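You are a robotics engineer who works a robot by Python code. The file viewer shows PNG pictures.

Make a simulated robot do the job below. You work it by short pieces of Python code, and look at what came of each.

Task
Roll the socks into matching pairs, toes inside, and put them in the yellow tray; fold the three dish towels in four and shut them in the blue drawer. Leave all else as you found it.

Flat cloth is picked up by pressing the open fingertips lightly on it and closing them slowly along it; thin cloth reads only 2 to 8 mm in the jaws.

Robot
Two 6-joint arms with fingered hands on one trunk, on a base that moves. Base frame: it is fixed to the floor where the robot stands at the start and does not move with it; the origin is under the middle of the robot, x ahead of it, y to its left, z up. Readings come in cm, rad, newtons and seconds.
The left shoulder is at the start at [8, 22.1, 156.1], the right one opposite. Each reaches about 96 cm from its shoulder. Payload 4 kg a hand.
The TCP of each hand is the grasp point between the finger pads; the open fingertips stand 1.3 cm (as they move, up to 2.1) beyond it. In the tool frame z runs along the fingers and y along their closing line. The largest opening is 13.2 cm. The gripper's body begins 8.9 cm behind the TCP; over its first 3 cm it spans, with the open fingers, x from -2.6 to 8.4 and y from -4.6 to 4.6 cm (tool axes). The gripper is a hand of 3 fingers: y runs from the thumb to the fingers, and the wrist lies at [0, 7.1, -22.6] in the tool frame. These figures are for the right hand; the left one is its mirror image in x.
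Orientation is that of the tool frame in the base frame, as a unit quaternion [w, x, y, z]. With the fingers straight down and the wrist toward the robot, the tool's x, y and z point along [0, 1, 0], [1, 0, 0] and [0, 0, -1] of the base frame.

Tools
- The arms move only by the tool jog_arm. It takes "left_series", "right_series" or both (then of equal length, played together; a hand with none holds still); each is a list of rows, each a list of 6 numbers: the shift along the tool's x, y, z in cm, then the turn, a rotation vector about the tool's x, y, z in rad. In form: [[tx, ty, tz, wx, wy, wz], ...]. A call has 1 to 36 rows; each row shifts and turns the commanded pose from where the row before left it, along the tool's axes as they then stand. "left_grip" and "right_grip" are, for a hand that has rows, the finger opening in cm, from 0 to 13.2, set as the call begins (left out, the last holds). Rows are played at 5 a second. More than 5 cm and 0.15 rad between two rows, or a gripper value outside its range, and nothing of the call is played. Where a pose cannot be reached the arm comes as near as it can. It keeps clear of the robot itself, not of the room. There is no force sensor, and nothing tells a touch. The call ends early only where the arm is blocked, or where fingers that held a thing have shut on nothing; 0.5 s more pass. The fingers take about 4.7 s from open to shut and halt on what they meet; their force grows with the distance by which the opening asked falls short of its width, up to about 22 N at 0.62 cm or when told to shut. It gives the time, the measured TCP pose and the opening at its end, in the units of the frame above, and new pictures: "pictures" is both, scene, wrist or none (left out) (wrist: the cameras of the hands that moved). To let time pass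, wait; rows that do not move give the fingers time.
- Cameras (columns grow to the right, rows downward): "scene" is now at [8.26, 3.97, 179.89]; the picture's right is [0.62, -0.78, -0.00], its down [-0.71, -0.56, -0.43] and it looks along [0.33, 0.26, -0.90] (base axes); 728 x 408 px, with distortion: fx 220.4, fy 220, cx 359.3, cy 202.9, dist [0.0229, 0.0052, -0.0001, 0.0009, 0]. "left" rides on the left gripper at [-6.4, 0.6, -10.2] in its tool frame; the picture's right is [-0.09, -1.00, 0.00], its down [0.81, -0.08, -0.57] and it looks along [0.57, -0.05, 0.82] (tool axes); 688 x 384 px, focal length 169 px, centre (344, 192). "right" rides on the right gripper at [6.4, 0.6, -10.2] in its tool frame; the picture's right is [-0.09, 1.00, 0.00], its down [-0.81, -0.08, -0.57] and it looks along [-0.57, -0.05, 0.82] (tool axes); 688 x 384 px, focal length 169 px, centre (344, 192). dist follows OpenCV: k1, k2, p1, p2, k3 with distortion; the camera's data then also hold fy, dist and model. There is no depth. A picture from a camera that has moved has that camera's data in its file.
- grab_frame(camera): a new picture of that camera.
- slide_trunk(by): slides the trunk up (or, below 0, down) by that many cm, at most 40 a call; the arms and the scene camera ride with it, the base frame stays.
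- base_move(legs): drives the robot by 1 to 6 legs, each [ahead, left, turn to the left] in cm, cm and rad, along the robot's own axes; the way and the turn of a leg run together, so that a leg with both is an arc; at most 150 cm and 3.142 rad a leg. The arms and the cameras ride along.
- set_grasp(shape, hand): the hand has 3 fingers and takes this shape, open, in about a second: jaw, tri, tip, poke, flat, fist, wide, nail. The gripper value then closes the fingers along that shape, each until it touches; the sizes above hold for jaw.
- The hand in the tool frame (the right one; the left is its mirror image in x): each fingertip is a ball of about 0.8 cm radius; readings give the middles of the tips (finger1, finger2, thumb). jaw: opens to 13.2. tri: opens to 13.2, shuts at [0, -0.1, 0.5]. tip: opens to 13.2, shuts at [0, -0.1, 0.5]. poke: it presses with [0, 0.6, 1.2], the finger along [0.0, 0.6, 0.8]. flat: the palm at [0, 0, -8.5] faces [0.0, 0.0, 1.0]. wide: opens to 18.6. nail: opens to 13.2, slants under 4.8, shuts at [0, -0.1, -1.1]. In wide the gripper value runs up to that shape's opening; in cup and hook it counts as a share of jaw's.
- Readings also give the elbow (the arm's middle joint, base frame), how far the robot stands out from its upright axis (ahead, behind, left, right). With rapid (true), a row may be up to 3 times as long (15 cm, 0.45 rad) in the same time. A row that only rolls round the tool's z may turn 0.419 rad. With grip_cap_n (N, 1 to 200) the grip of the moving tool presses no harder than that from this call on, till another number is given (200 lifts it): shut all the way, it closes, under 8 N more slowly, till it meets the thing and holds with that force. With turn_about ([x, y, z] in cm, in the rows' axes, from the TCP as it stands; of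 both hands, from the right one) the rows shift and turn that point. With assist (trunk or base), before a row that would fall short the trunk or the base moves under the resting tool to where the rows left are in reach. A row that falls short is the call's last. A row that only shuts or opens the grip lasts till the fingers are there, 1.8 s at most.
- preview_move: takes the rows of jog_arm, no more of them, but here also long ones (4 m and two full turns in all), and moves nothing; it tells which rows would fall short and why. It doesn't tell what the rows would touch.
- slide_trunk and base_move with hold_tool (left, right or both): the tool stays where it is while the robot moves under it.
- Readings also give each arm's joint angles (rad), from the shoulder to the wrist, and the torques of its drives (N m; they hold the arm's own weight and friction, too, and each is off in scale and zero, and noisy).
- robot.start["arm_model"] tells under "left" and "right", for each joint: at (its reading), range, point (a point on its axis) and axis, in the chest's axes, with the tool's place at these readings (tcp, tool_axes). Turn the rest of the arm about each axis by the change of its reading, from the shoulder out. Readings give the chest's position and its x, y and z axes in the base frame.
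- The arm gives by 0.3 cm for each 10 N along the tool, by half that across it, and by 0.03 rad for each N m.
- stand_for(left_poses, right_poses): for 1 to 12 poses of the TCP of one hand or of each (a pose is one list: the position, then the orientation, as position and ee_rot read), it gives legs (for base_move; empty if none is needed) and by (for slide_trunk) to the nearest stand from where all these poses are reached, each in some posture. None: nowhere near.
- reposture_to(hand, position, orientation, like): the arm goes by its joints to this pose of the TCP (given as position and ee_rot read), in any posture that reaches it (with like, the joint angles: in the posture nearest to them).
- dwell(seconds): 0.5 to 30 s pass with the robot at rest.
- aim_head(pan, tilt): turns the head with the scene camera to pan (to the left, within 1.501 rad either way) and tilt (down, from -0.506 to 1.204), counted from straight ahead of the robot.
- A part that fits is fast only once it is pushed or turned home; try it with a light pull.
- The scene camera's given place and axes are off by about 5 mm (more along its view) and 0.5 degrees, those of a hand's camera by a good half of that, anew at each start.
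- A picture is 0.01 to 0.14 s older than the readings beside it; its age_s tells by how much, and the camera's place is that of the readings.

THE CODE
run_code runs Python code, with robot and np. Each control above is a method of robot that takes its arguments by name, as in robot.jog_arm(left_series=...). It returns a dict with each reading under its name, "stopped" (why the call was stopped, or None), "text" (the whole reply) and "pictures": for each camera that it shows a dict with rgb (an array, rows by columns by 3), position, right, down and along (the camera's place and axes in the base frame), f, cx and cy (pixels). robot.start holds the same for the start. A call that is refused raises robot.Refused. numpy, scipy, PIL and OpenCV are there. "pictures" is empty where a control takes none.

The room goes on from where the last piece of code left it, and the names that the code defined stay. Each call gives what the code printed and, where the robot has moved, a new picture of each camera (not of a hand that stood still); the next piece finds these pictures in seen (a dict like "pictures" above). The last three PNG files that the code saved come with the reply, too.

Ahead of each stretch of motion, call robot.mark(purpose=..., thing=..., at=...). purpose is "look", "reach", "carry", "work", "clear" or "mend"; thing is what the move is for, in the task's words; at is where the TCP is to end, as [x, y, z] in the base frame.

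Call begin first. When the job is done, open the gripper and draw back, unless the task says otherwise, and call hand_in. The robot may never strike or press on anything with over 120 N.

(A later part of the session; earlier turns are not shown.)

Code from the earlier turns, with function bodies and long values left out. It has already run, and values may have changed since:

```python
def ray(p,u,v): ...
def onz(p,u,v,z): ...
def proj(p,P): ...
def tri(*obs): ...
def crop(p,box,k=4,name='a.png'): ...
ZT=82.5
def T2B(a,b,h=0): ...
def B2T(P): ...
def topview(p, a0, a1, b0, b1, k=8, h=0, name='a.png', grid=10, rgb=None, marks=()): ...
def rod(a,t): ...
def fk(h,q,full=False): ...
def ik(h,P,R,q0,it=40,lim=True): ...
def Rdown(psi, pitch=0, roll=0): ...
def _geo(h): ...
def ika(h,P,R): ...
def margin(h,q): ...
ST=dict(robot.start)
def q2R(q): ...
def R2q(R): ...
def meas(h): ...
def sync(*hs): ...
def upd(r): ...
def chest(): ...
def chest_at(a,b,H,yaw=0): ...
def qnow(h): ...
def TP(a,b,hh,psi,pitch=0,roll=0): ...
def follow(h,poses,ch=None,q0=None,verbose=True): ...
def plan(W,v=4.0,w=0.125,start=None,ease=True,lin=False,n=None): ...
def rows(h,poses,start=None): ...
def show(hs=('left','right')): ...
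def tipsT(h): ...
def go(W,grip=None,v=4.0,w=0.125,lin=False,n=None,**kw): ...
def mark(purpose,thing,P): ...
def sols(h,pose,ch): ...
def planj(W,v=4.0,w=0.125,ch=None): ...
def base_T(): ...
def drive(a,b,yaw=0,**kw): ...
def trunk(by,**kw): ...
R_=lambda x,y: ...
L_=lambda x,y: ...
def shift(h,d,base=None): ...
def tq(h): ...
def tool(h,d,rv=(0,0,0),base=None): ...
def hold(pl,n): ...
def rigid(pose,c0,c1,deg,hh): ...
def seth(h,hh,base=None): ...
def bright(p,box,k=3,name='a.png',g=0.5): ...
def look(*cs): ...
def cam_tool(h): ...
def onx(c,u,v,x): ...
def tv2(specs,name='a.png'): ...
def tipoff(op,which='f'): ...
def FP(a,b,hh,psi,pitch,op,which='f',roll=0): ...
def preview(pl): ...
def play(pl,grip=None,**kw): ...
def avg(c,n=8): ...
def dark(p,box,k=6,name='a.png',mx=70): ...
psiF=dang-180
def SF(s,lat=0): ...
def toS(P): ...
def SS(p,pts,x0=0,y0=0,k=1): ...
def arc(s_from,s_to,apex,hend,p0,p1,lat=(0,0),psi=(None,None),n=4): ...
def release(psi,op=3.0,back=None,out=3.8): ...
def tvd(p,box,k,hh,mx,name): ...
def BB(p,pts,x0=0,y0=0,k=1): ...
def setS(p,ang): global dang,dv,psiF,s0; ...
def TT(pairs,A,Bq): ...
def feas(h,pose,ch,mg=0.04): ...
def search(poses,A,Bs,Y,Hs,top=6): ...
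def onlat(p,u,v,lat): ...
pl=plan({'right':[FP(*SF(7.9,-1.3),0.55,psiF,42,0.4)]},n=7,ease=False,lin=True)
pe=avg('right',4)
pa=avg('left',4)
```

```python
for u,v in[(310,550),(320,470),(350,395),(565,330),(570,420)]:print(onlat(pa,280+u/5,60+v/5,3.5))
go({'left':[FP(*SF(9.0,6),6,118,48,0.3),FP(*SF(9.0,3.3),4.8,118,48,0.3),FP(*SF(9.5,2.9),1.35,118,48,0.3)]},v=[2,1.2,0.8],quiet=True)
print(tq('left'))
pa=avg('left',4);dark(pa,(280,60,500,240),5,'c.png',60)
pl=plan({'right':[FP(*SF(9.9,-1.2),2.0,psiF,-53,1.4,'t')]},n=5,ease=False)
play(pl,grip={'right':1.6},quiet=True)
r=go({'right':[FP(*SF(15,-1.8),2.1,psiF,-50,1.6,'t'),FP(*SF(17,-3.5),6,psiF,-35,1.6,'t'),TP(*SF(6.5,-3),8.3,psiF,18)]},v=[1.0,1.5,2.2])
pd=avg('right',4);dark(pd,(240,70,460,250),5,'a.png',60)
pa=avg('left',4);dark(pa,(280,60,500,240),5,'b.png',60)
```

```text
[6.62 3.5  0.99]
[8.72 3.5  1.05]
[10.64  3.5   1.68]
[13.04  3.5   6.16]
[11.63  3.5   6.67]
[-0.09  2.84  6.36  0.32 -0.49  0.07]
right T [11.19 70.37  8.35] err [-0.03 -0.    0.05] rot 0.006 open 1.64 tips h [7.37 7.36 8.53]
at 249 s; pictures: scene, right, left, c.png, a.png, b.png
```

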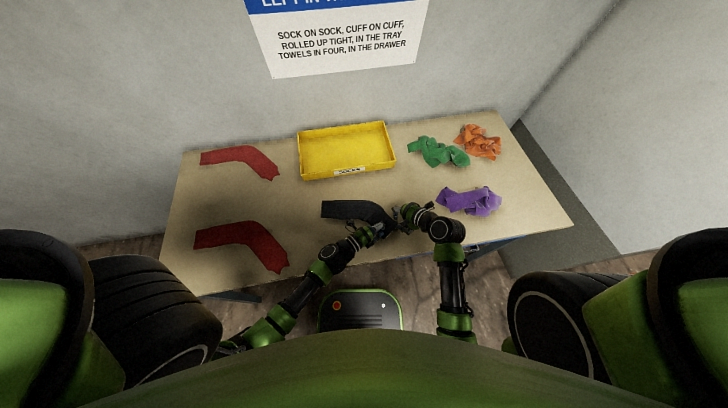

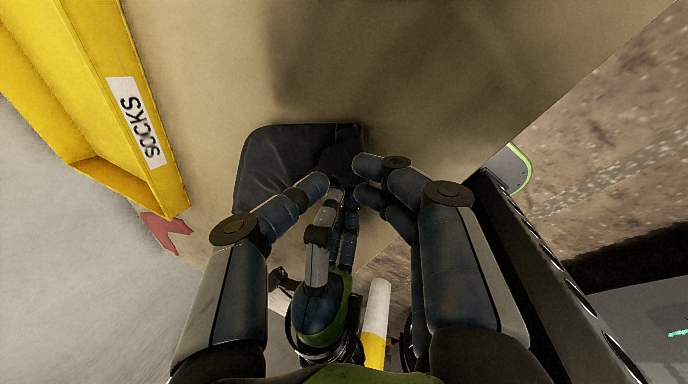

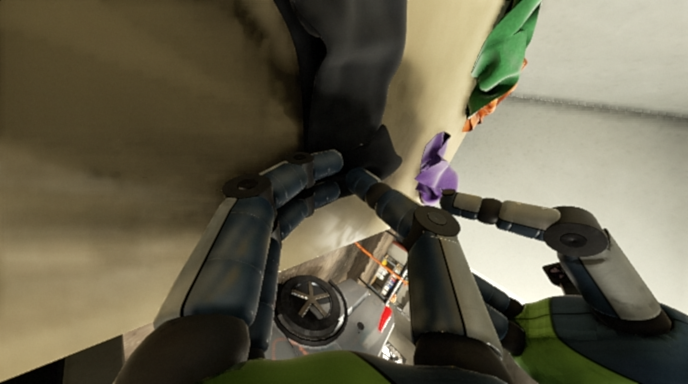

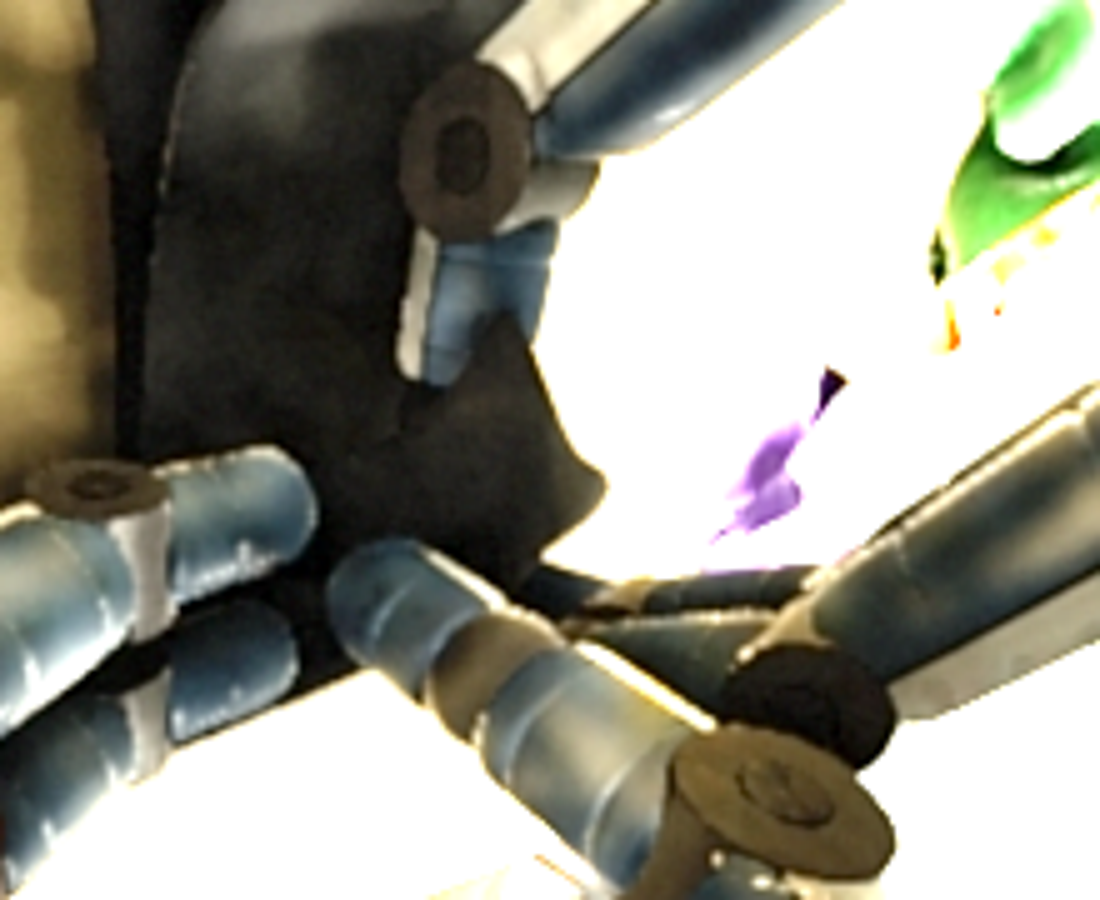

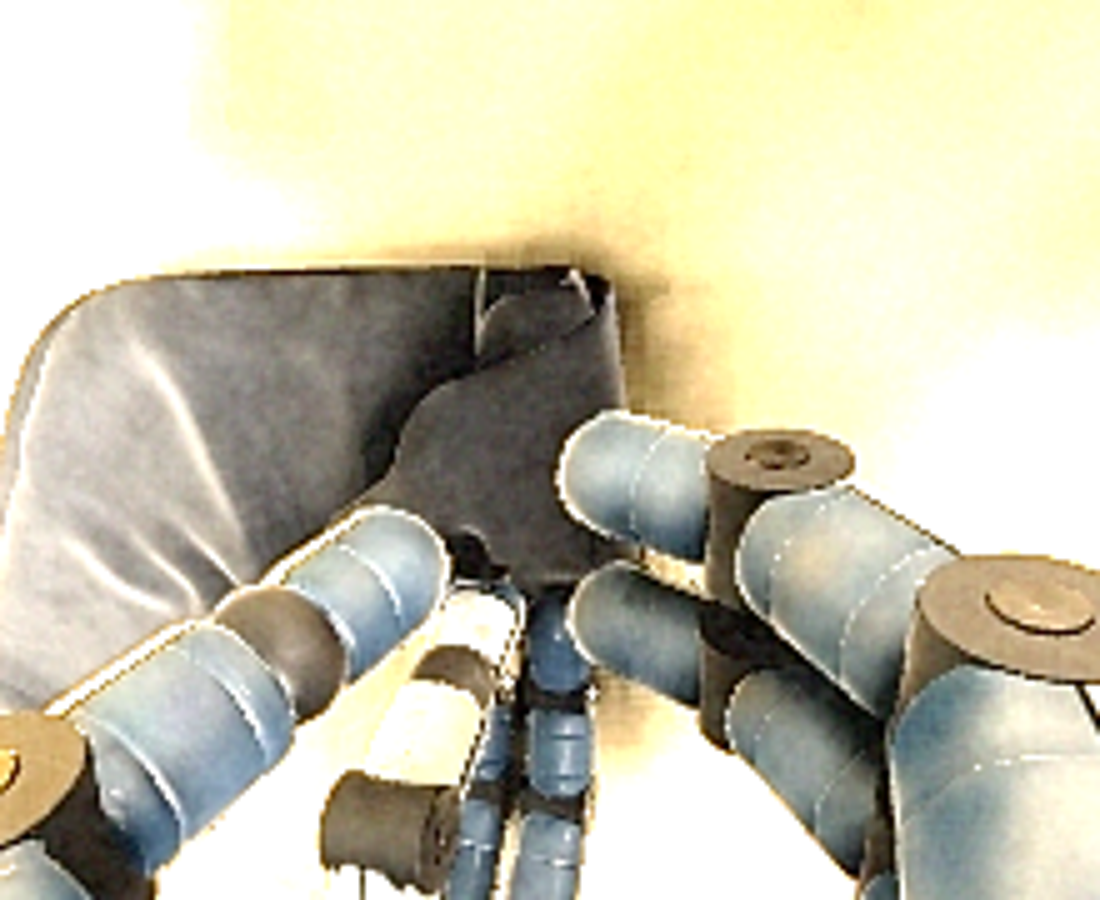

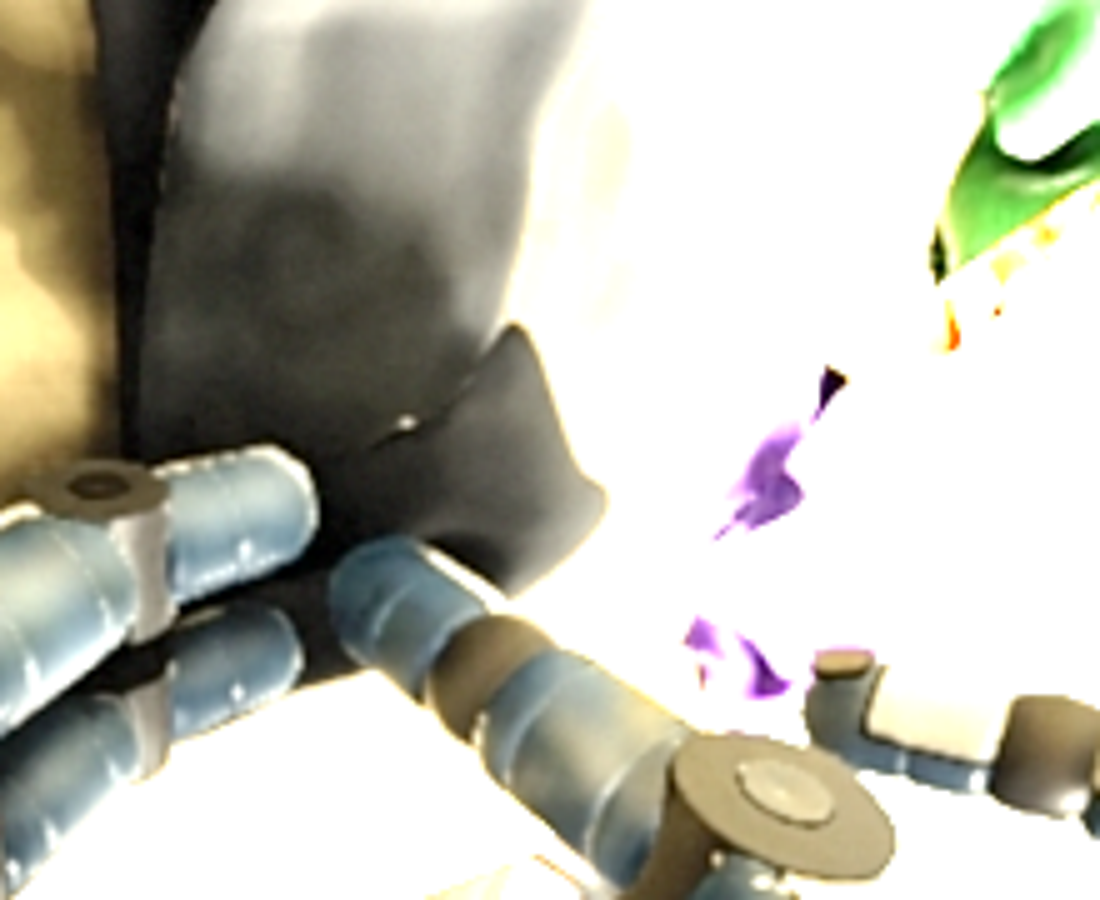

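```python
SS(pd,[('Rfar',605,280,.7),('Rmid',625,410,.9),('shoulder',430,390,3),('tip',370,495,4)],240,70,5)
r=go({'right':[FP(*SF(4.2,-1.6),3.6,psiF-3,28,2.2),FP(*SF(4.9,-1.3),0.6,psiF-3,37,2.2)]},v=[1.6,1.0],grip={'right':2.2})
pe=avg('right',4);dark(pe,(240,70,460,250),5,'a.png',60)
pl=plan({'right':[FP(*SF(5.8,-1.2),0.5,psiF-2,40,1.6),FP(*SF(7.0,-1.2),0.5,psiF-1,44,0.3)]},n=6,ease=False,lin=True)
play({'right':pl['right'][:2]},quiet=True)
r=play(hold({'right':pl['right'][2:]},3),grip={'right':0});print(tq('right'))
pe=avg('right',4);dark(pe,(240,70,460,250),5,'b.png',60)
```

```text
Rfar 0.7 [ 7.06 -4.92]
Rmid 0.9 [ 6.66 -2.28]
shoulder 3 [10.15 -3.43]
tip 4 [11.41 -1.49]
right T [10.05 71.62  2.18] err [-0.04 -0.01  0.03] rot 0.003 open 2.21 tips h [0.6  0.66 3.09]
right T [11.02 72.29  1.53] err [-0.08 -0.05  0.01] rot 0.004 open 0.0 tips h [0.7  0.57 1.84]
[-1.11 -0.94  6.59  0.64 -0.08 -0.03]
at 255 s; pictures: scene, right, a.png, b.png
```

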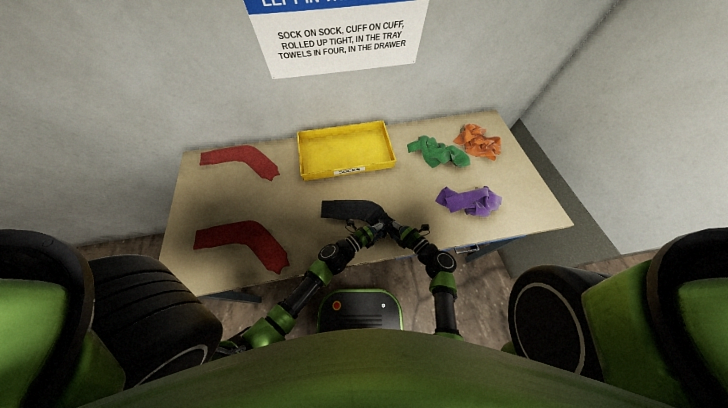

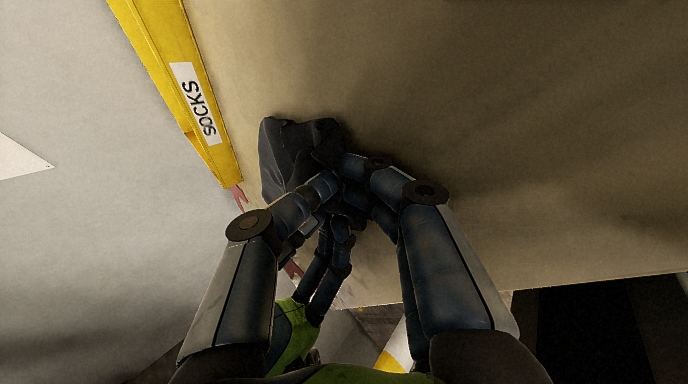

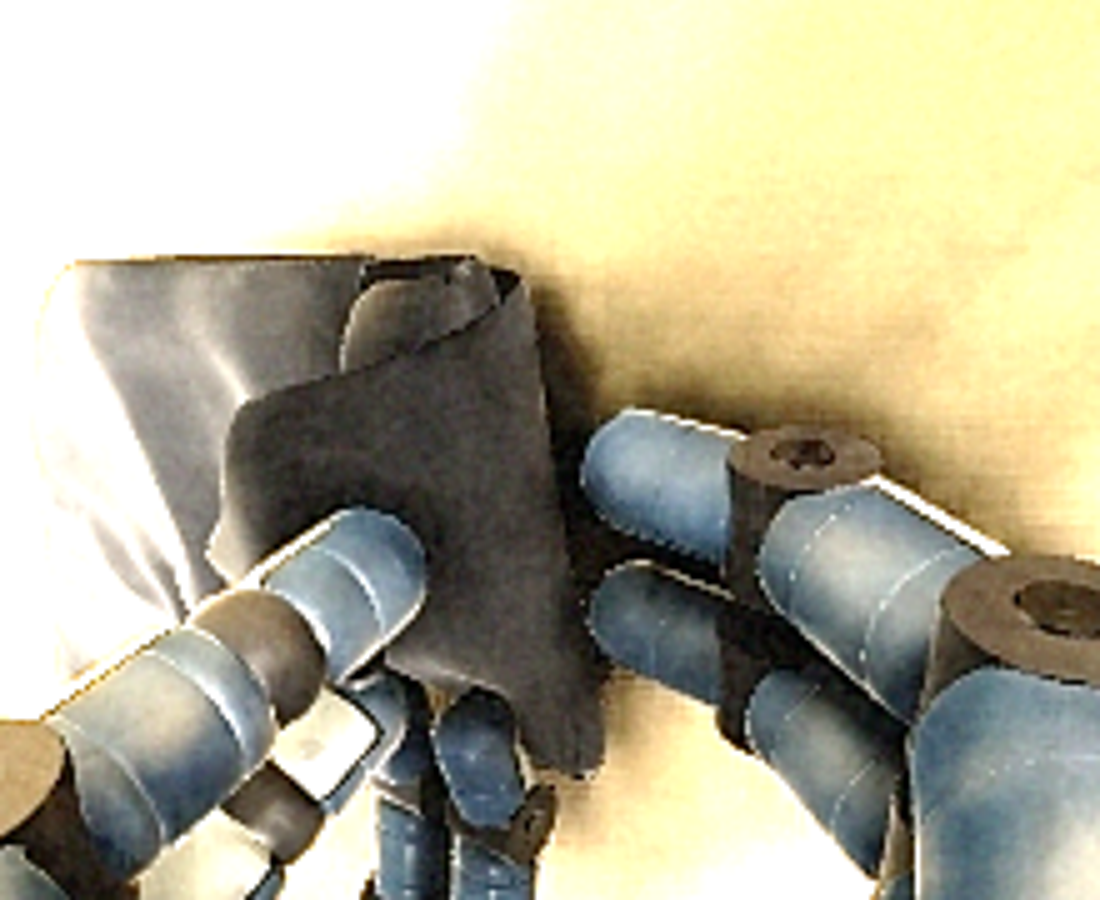

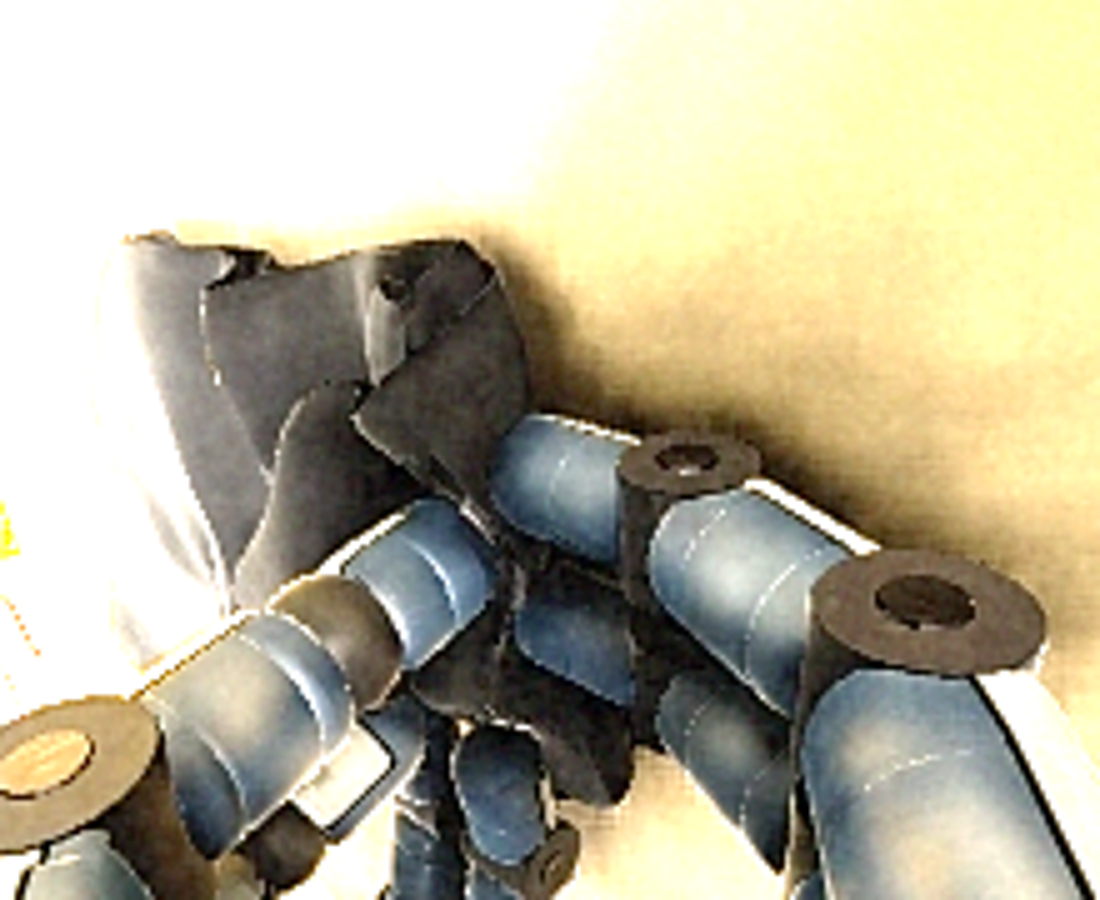

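```python
go({'left':[FP(*SF(9.5,3.8),3.6,118,48,0.3),FP(*SF(14,11),5.5,118,48,0.3)]},v=[1.2,2],quiet=True)
r=go({'right':[TP(*SF(7.9,-1.1),4.0,psiF,35),TP(*SF(9.5,-1),6.4,psiF,10),TP(*SF(11.8,-0.9),7.2,psiF,-20)]},v=1.1)
pe=avg('right',4);dark(pe,(240,70,460,250),5,'a.png',60)
pa=avg('left',4);dark(pa,(280,60,500,240),5,'b.png',60)
```

```text
right T [14.88 74.7   7.18] err [-0.03 -0.02 -0.02] rot 0.002 open 0.0 tips h [6.8  6.76 6.53]
at 260 s; pictures: scene, right, left, a.png, b.png
```

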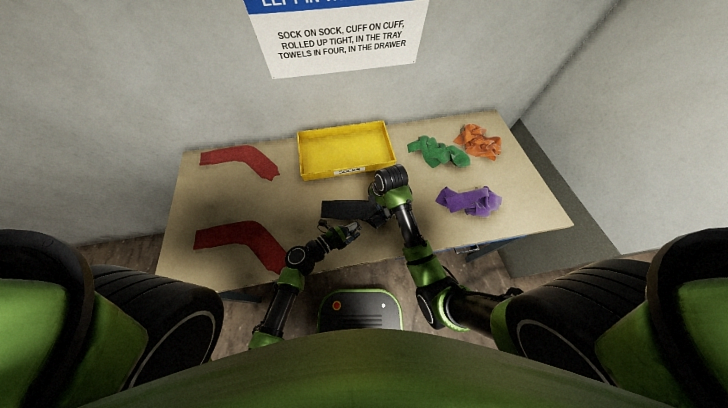

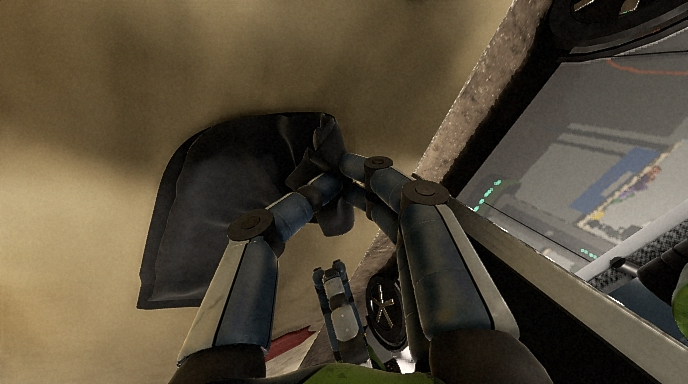

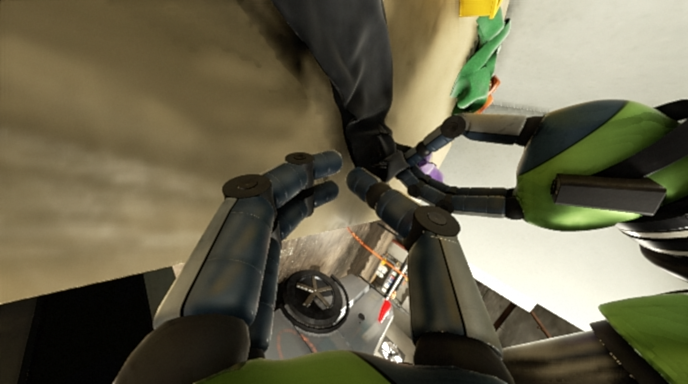

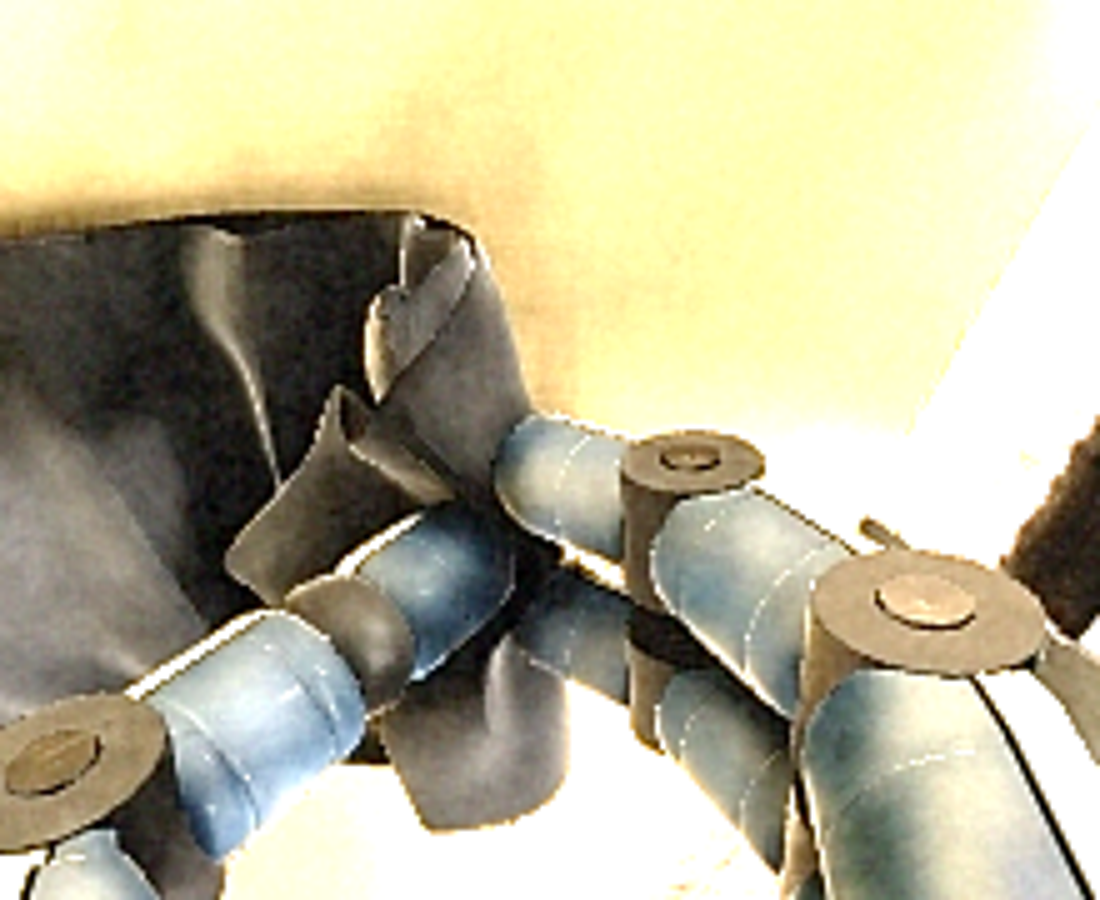

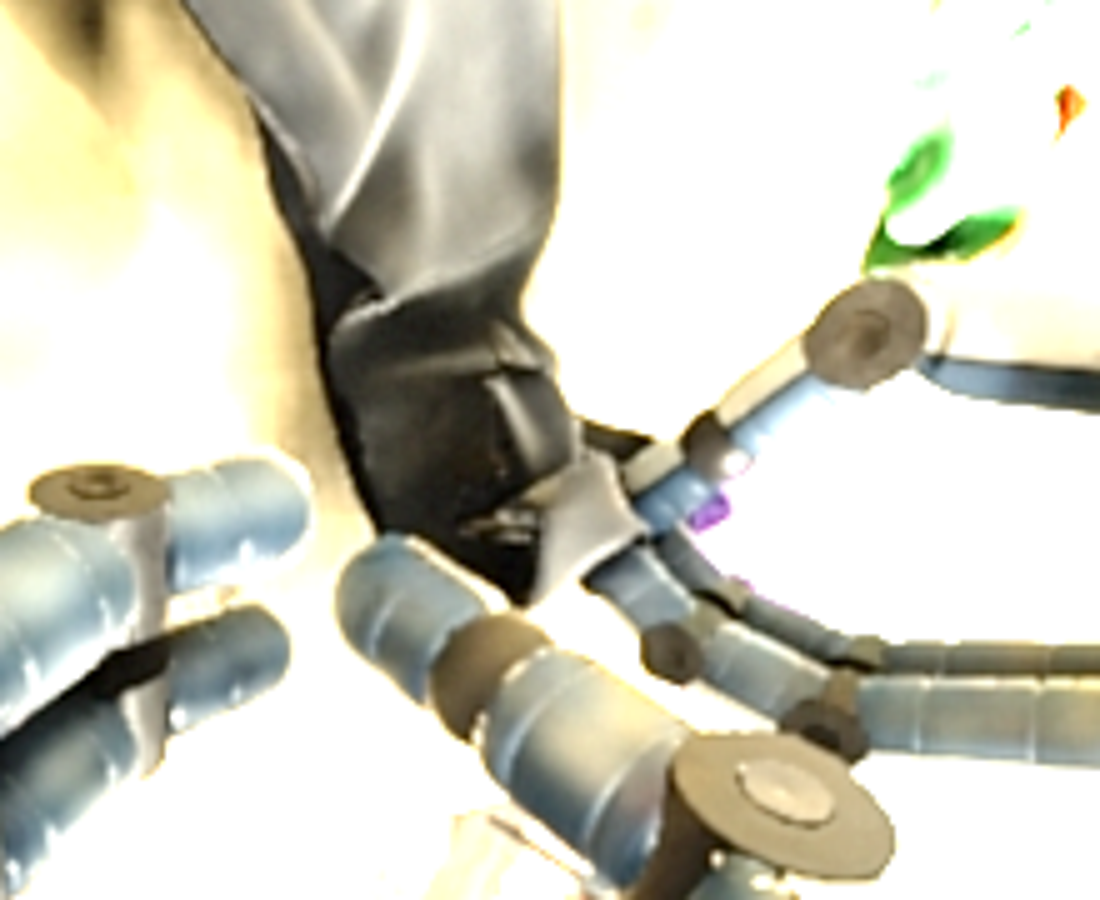

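```python
import inspect
pl_=avg('left',6);pr_=avg('right',6);ps_=avg('scene',6)
show()
bright(pl_,(0,0,688,384),2,'a.png',0.6);bright(pr_,(0,0,688,384),2,'b.png',0.6);crop(ps_,(0,0,728,408),2,'c.png')
print(ST['right_fingertips'],ST['left_fingertips'])
print(tipsT('right'),tipsT('left'))
```

```text
left T [11.23 86.08  6.53] err [-0.14  0.04 -0.01] rot 0.003 open 0.31 tips h [5.47 5.39 7.08]
right T [14.88 74.7   7.18] err [-0.03 -0.02 -0.02] rot 0.002 open 0.0 tips h [6.8  6.76 6.53]
[[1.18, 0.7, 0.66], [-1.21, 0.67, 0.69], [0.05, -0.78, 0.41]] [[-1.2, 0.94, 0.53], [1.17, 0.99, 0.61], [-0.03, -1.09, 0.38]]
[[14.66 73.25  6.8 ]
 [13.55 75.36  6.76]
 [15.43 74.94  6.53]] [[12.18 86.85  5.47]
 [10.1  85.71  5.39]
 [11.73 85.2   7.08]]
at 260 s; pictures: a.png, b.png, c.png
```

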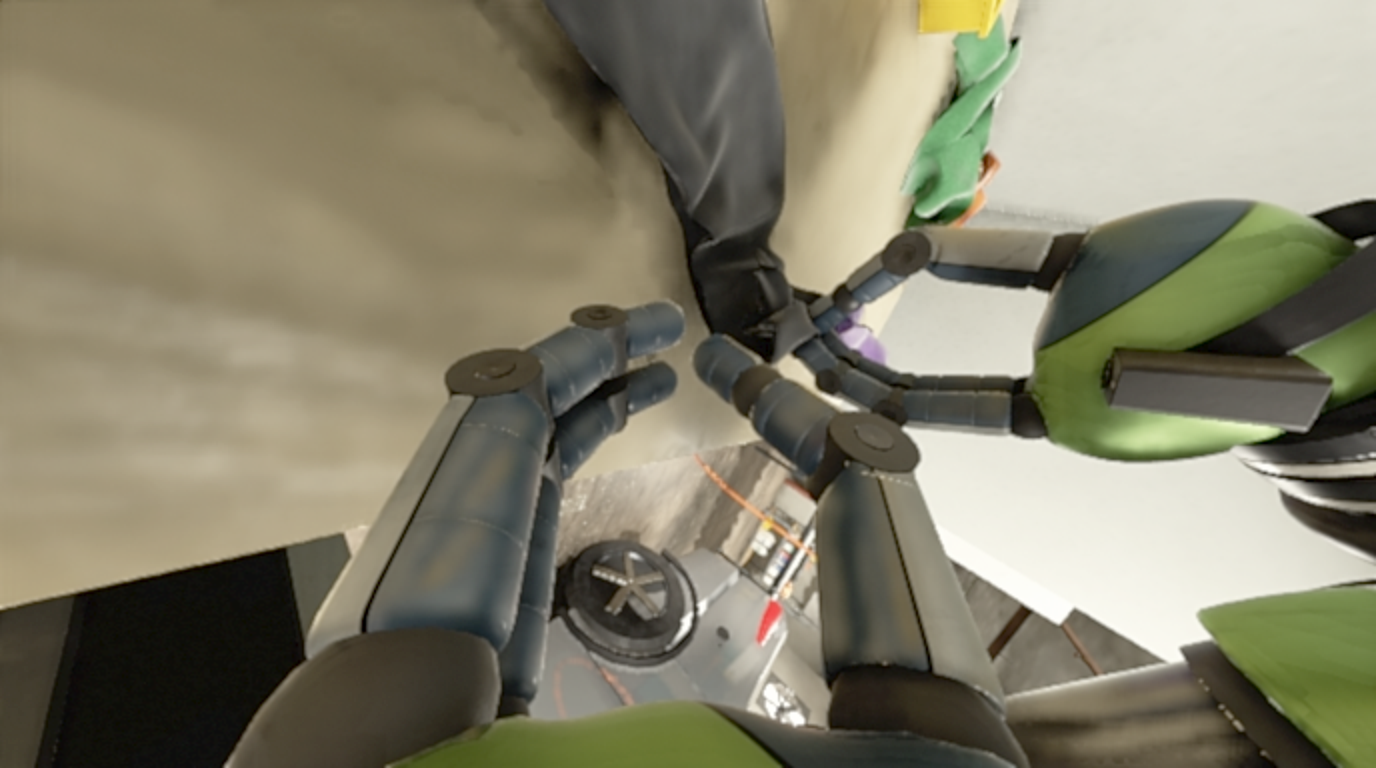

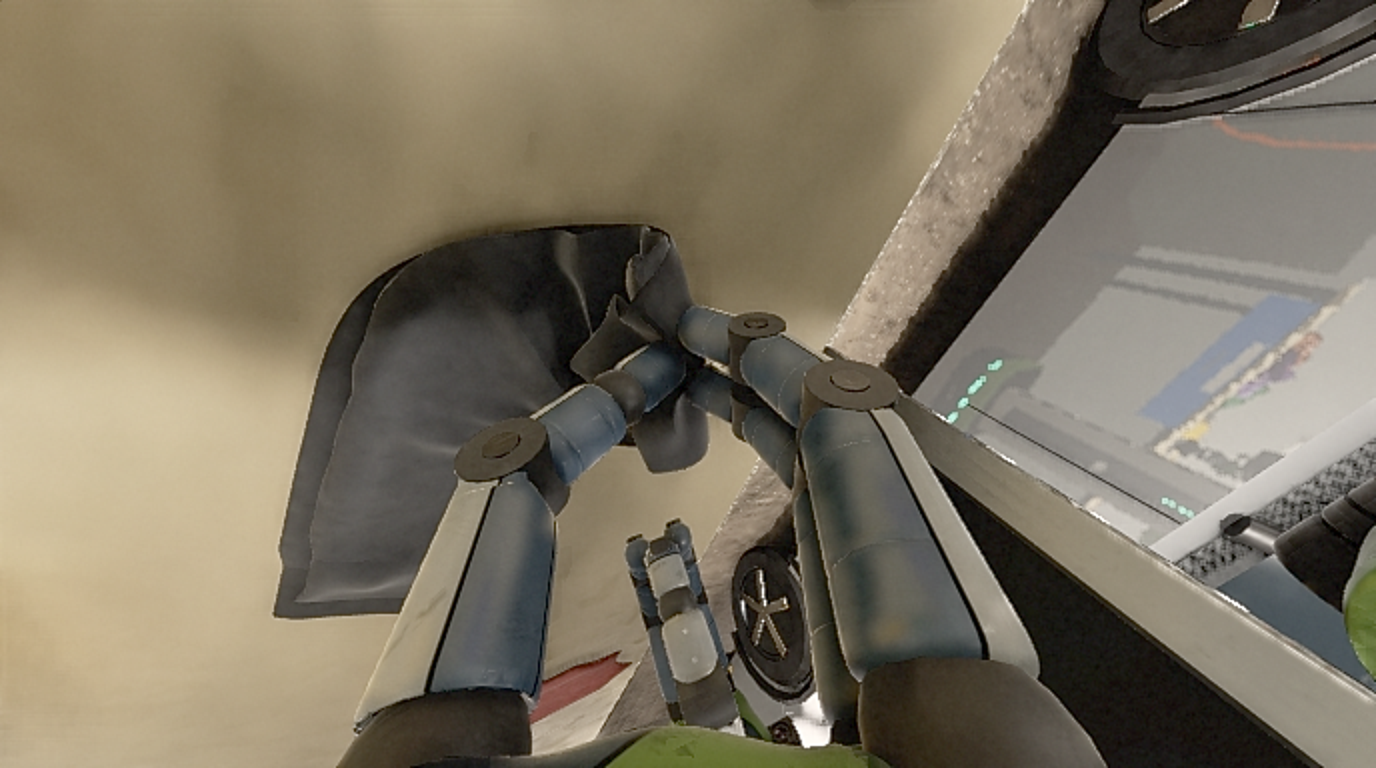

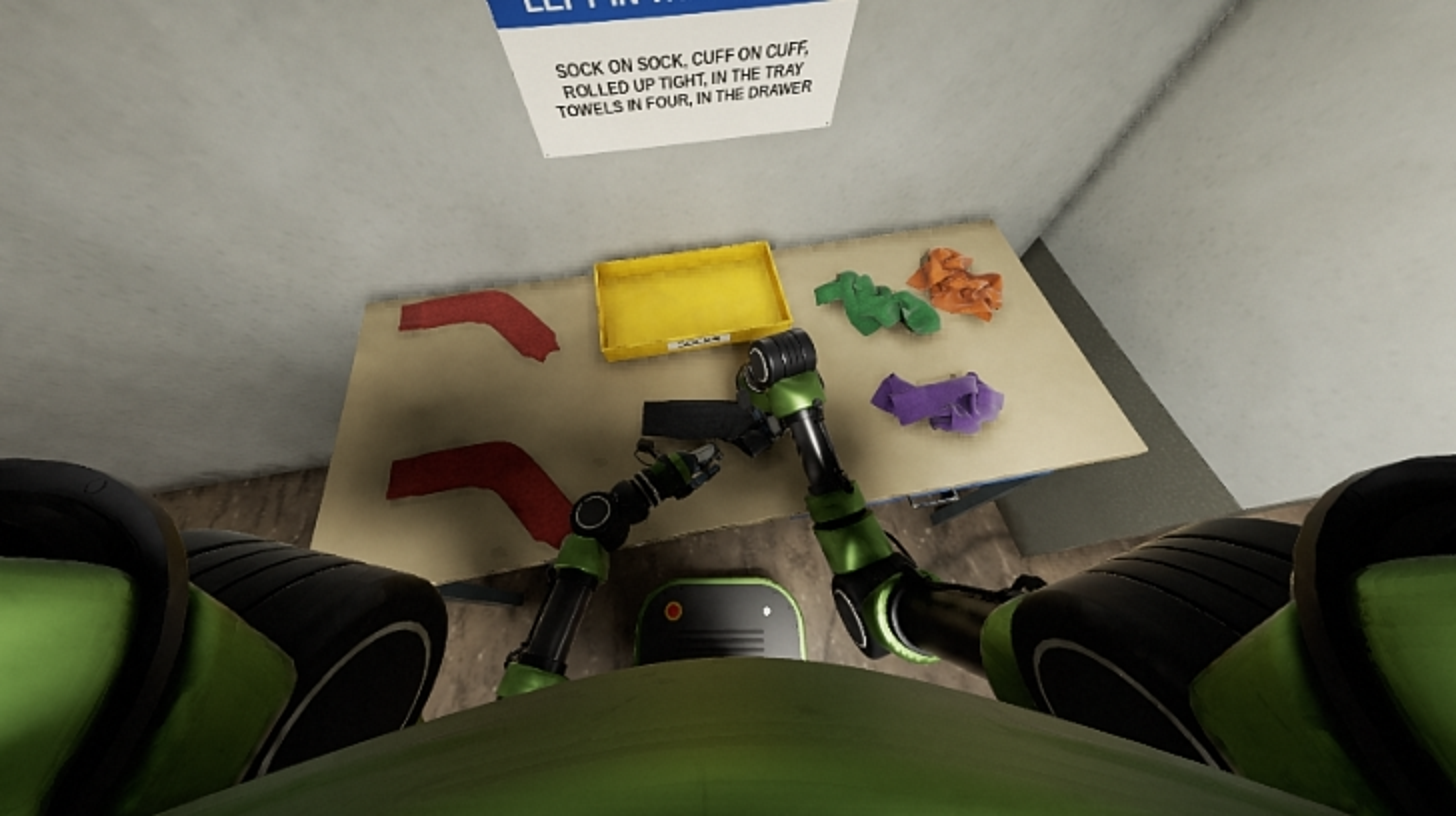

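```python
dark(pl_,(310,80,450,210),7,'a.png',110);dark(pr_,(240,90,400,250),6,'b.png',110);dark(ps_,(310,170,410,250),10,'c.png',110)
print(pl_['position'],toS(pl_['position']),B2T(pl_['position']));print(toS(pr_['position']),B2T(pr_['position']))
```

```text
[75.92 82.12 95.39] [20.22 18.73] [13.13 96.01 12.89]
[14.72 -7.34] [20.51 70.41 16.96]
at 260 s; pictures: a.png, b.png, c.png
```

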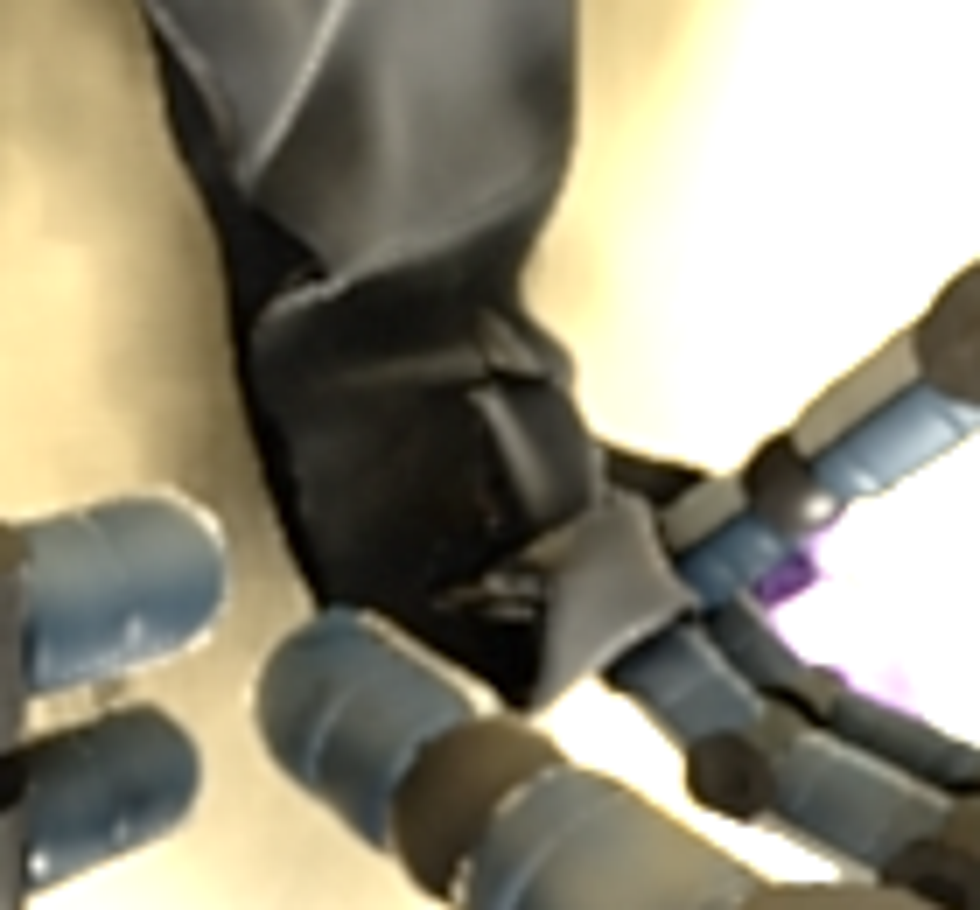

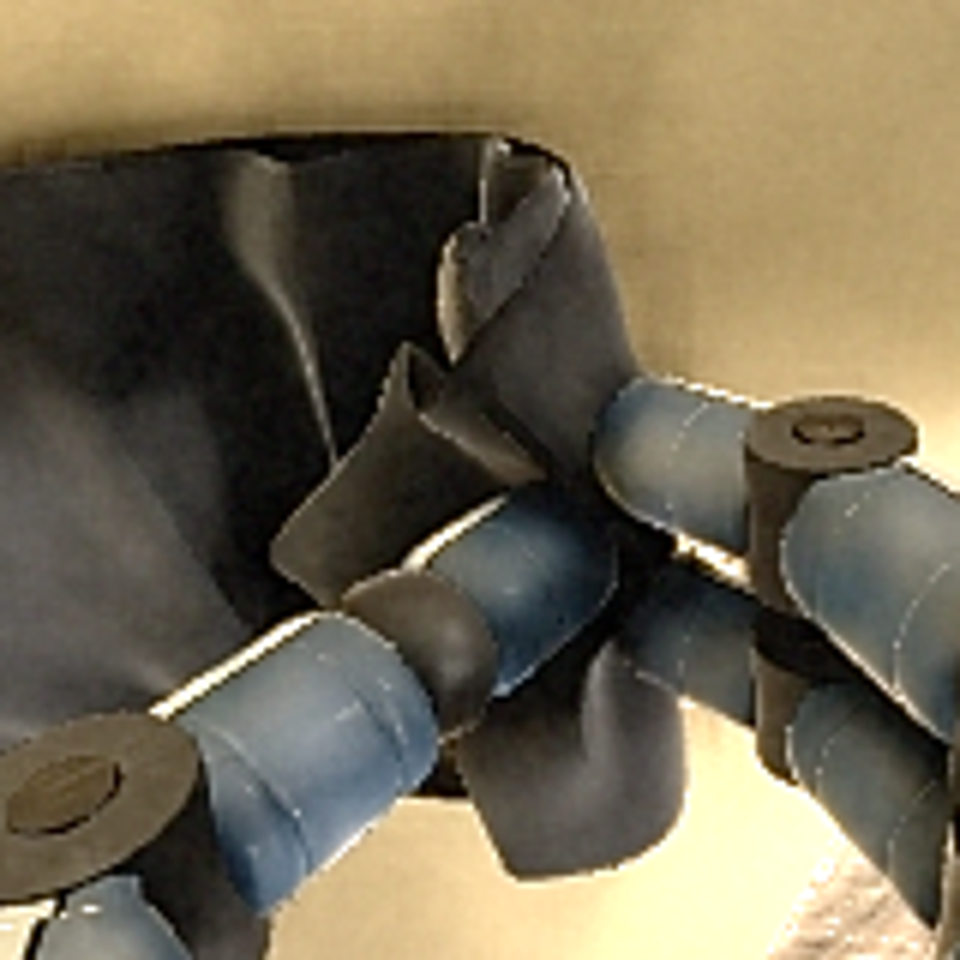

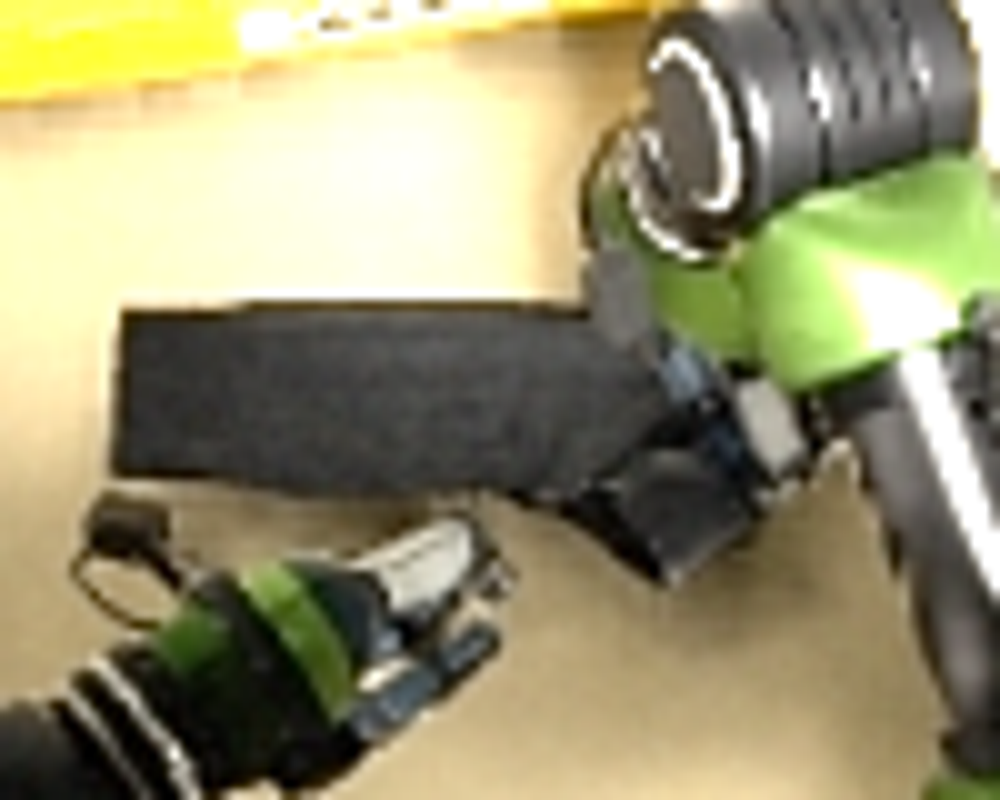

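```python
for pit in (-55,-65,-75):
    ps=TP(*SF(13.2,-0.8),6.8,psiF,pit);print(pit,feas('right',ps,chest()),sols('right',ps,chest()), 'wrist',B2T(ps[0]+ps[1]@np.array([0,7.1,-22.6])))
mark('work','black socks',TP(*SF(13.2,-0.8),6.8,psiF,-62))
r=go({'right':[TP(*SF(13.2,-0.8),6.8,psiF,-62)]},w=0.1)
pl_=avg('left',5);pr_=avg('right',5)
dark(pl_,(310,60,470,210),6,'a.png',110);dark(pr_,(220,70,420,270),5,'b.png',110)
```

```text
-55 0.09658413664705279 [array([-0.44,  0.42,  1.22, -0.06, -1.89,  2.9 ])] wrist [28.85 82.25 25.58]
-65 0.08517977320547976 [array([-0.46,  0.53,  0.95, -0.09, -1.91,  2.91])] wrist [31.54 83.68 22.79]
-75 0.06172614602787885 [array([-0.46,  0.71,  0.55, -0.12, -1.86,  2.94])] wrist [33.75 84.86 19.51]
right T [16.06 75.53  6.82] err [-0.03  0.06  0.02] rot 0.005 open 0.0 tips h [7.13 7.08 6.02]
at 262 s; pictures: scene, right, a.png, b.png
```

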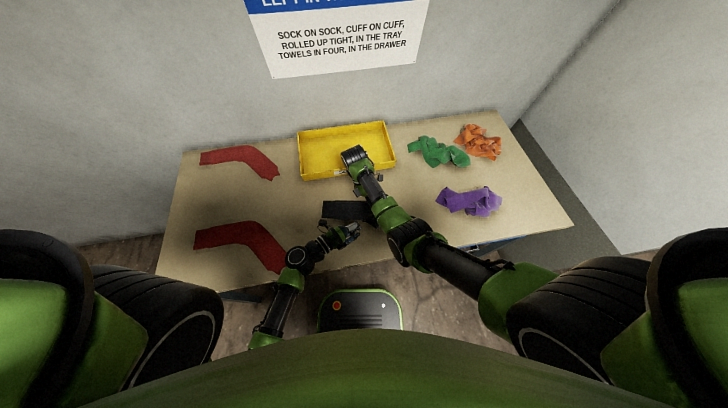

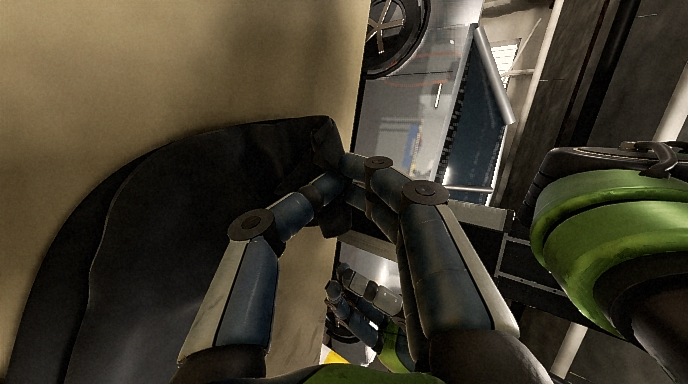

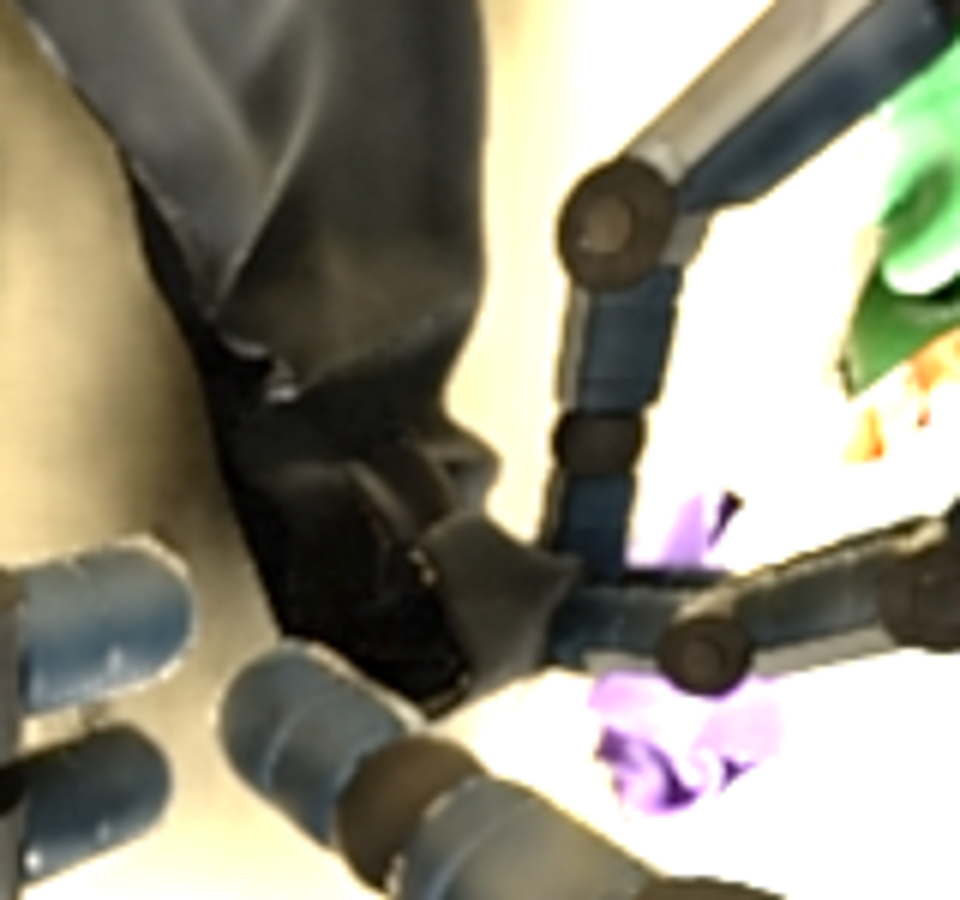

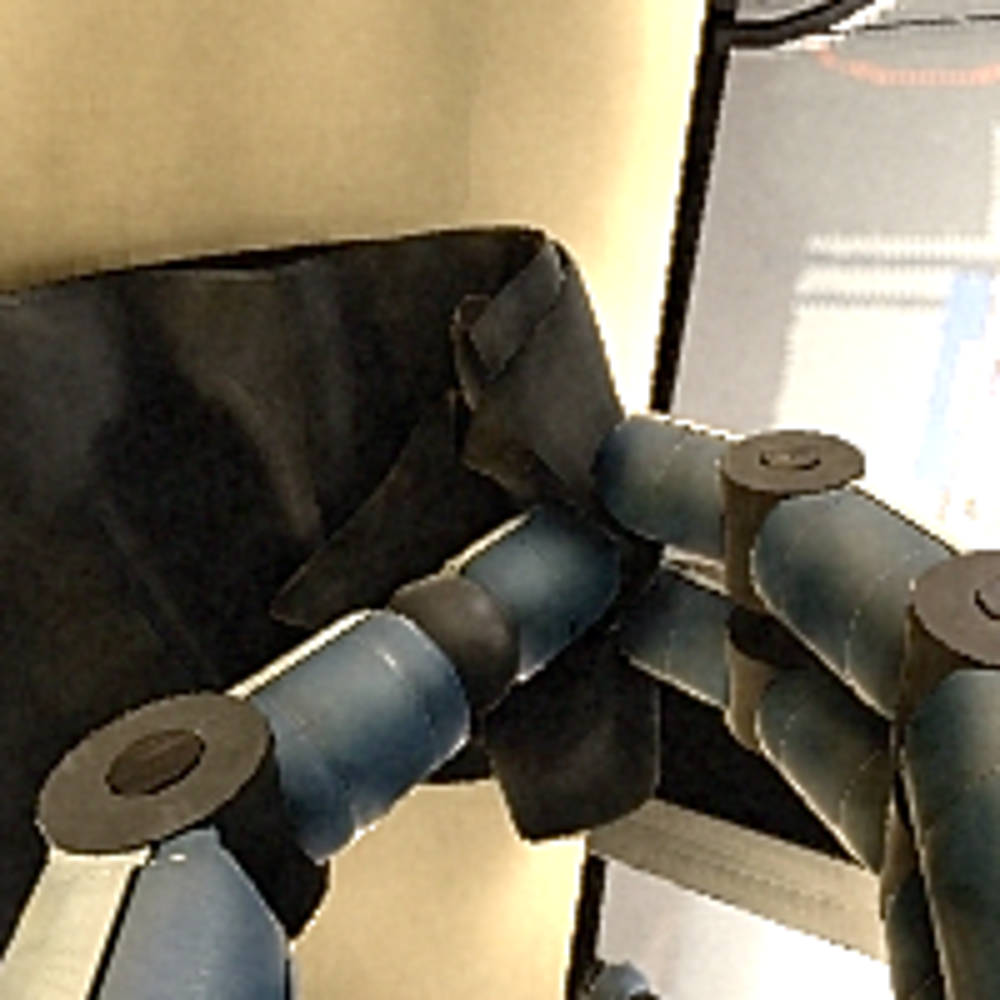

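```python
def L(p,nm,u,v,lats,x0,y0,k):
    print(nm,[onlat(p,x0+u/k,y0+v/k,l).round(1) for l in lats])
for nm,u,v in [('bump',495,460),('bump2',420,440),('ripple near',270,400),('ripple far',470,305),('rear near',430,715),('tab top',578,570),('tab',425,545)]:
    L(pl_,nm,u,v,(-4,-1,3),310,60,6)
for nm,u,v in [('flapcorner',272,612),('flapcorner2',455,395),('rear far',545,232),('inner',465,300)]:
    o,d=ray(pr_,220+u/5,70+v/5)
    print(nm,[np.r_[toS(onz(pr_,220+u/5,70+v/5,ZT+hh)),hh].round(1) for hh in (0.5,2,3.5,5)])
```

```text
bump [array([13.6, -4. ,  2.4]), array([14.4, -1. ,  3.8]), array([15.6,  3. ,  5.6])]
bump2 [array([13.5, -4. ,  0.3]), array([14.4, -1. ,  2. ]), array([15.6,  3. ,  4.2])]
ripple near [array([13.3, -4. , -4.4]), array([14.2, -1. , -2.1]), array([15.4,  3. ,  0.9])]
ripple far [array([16.6, -4. ,  0.9]), array([17.1, -1. ,  2.4]), array([17.7,  3. ,  4.6])]
rear near [array([ 6.6, -4. ,  2.4]), array([ 8.4, -1. ,  3.8]), array([10.8,  3. ,  5.6])]
tab top [array([11.8, -4. ,  5.1]), array([12.9, -1. ,  6.1]), array([14.4,  3. ,  7.5])]
tab [array([11. , -4. ,  1.1]), array([12.2, -1. ,  2.7]), array([13.9,  3. ,  4.7])]
flapcorner [array([14.5,  0.7,  0.5]), array([15.5, -0.3,  2. ]), array([16.4, -1.3,  3.5]), array([17.4, -2.3,  5. ])]
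flapcorner2 [array([ 8.7, -1. ,  0.5]), array([10.4, -1.8,  2. ]), array([12.1, -2.6,  3.5]), array([13.8, -3.4,  5. ])]
rear far [array([ 4.5, -3.3,  0.5]), array([ 6.8, -3.8,  2. ]), array([ 9. , -4.3,  3.5]), array([11.2, -4.8,  5. ])]
inner [array([ 7.8, -2.7,  0.5]), array([ 9.6, -3.3,  2. ]), array([11.4, -3.8,  3.5]), array([13.2, -4.4,  5. ])]
at 262 s; pictures: none, as the robot has not moved
```

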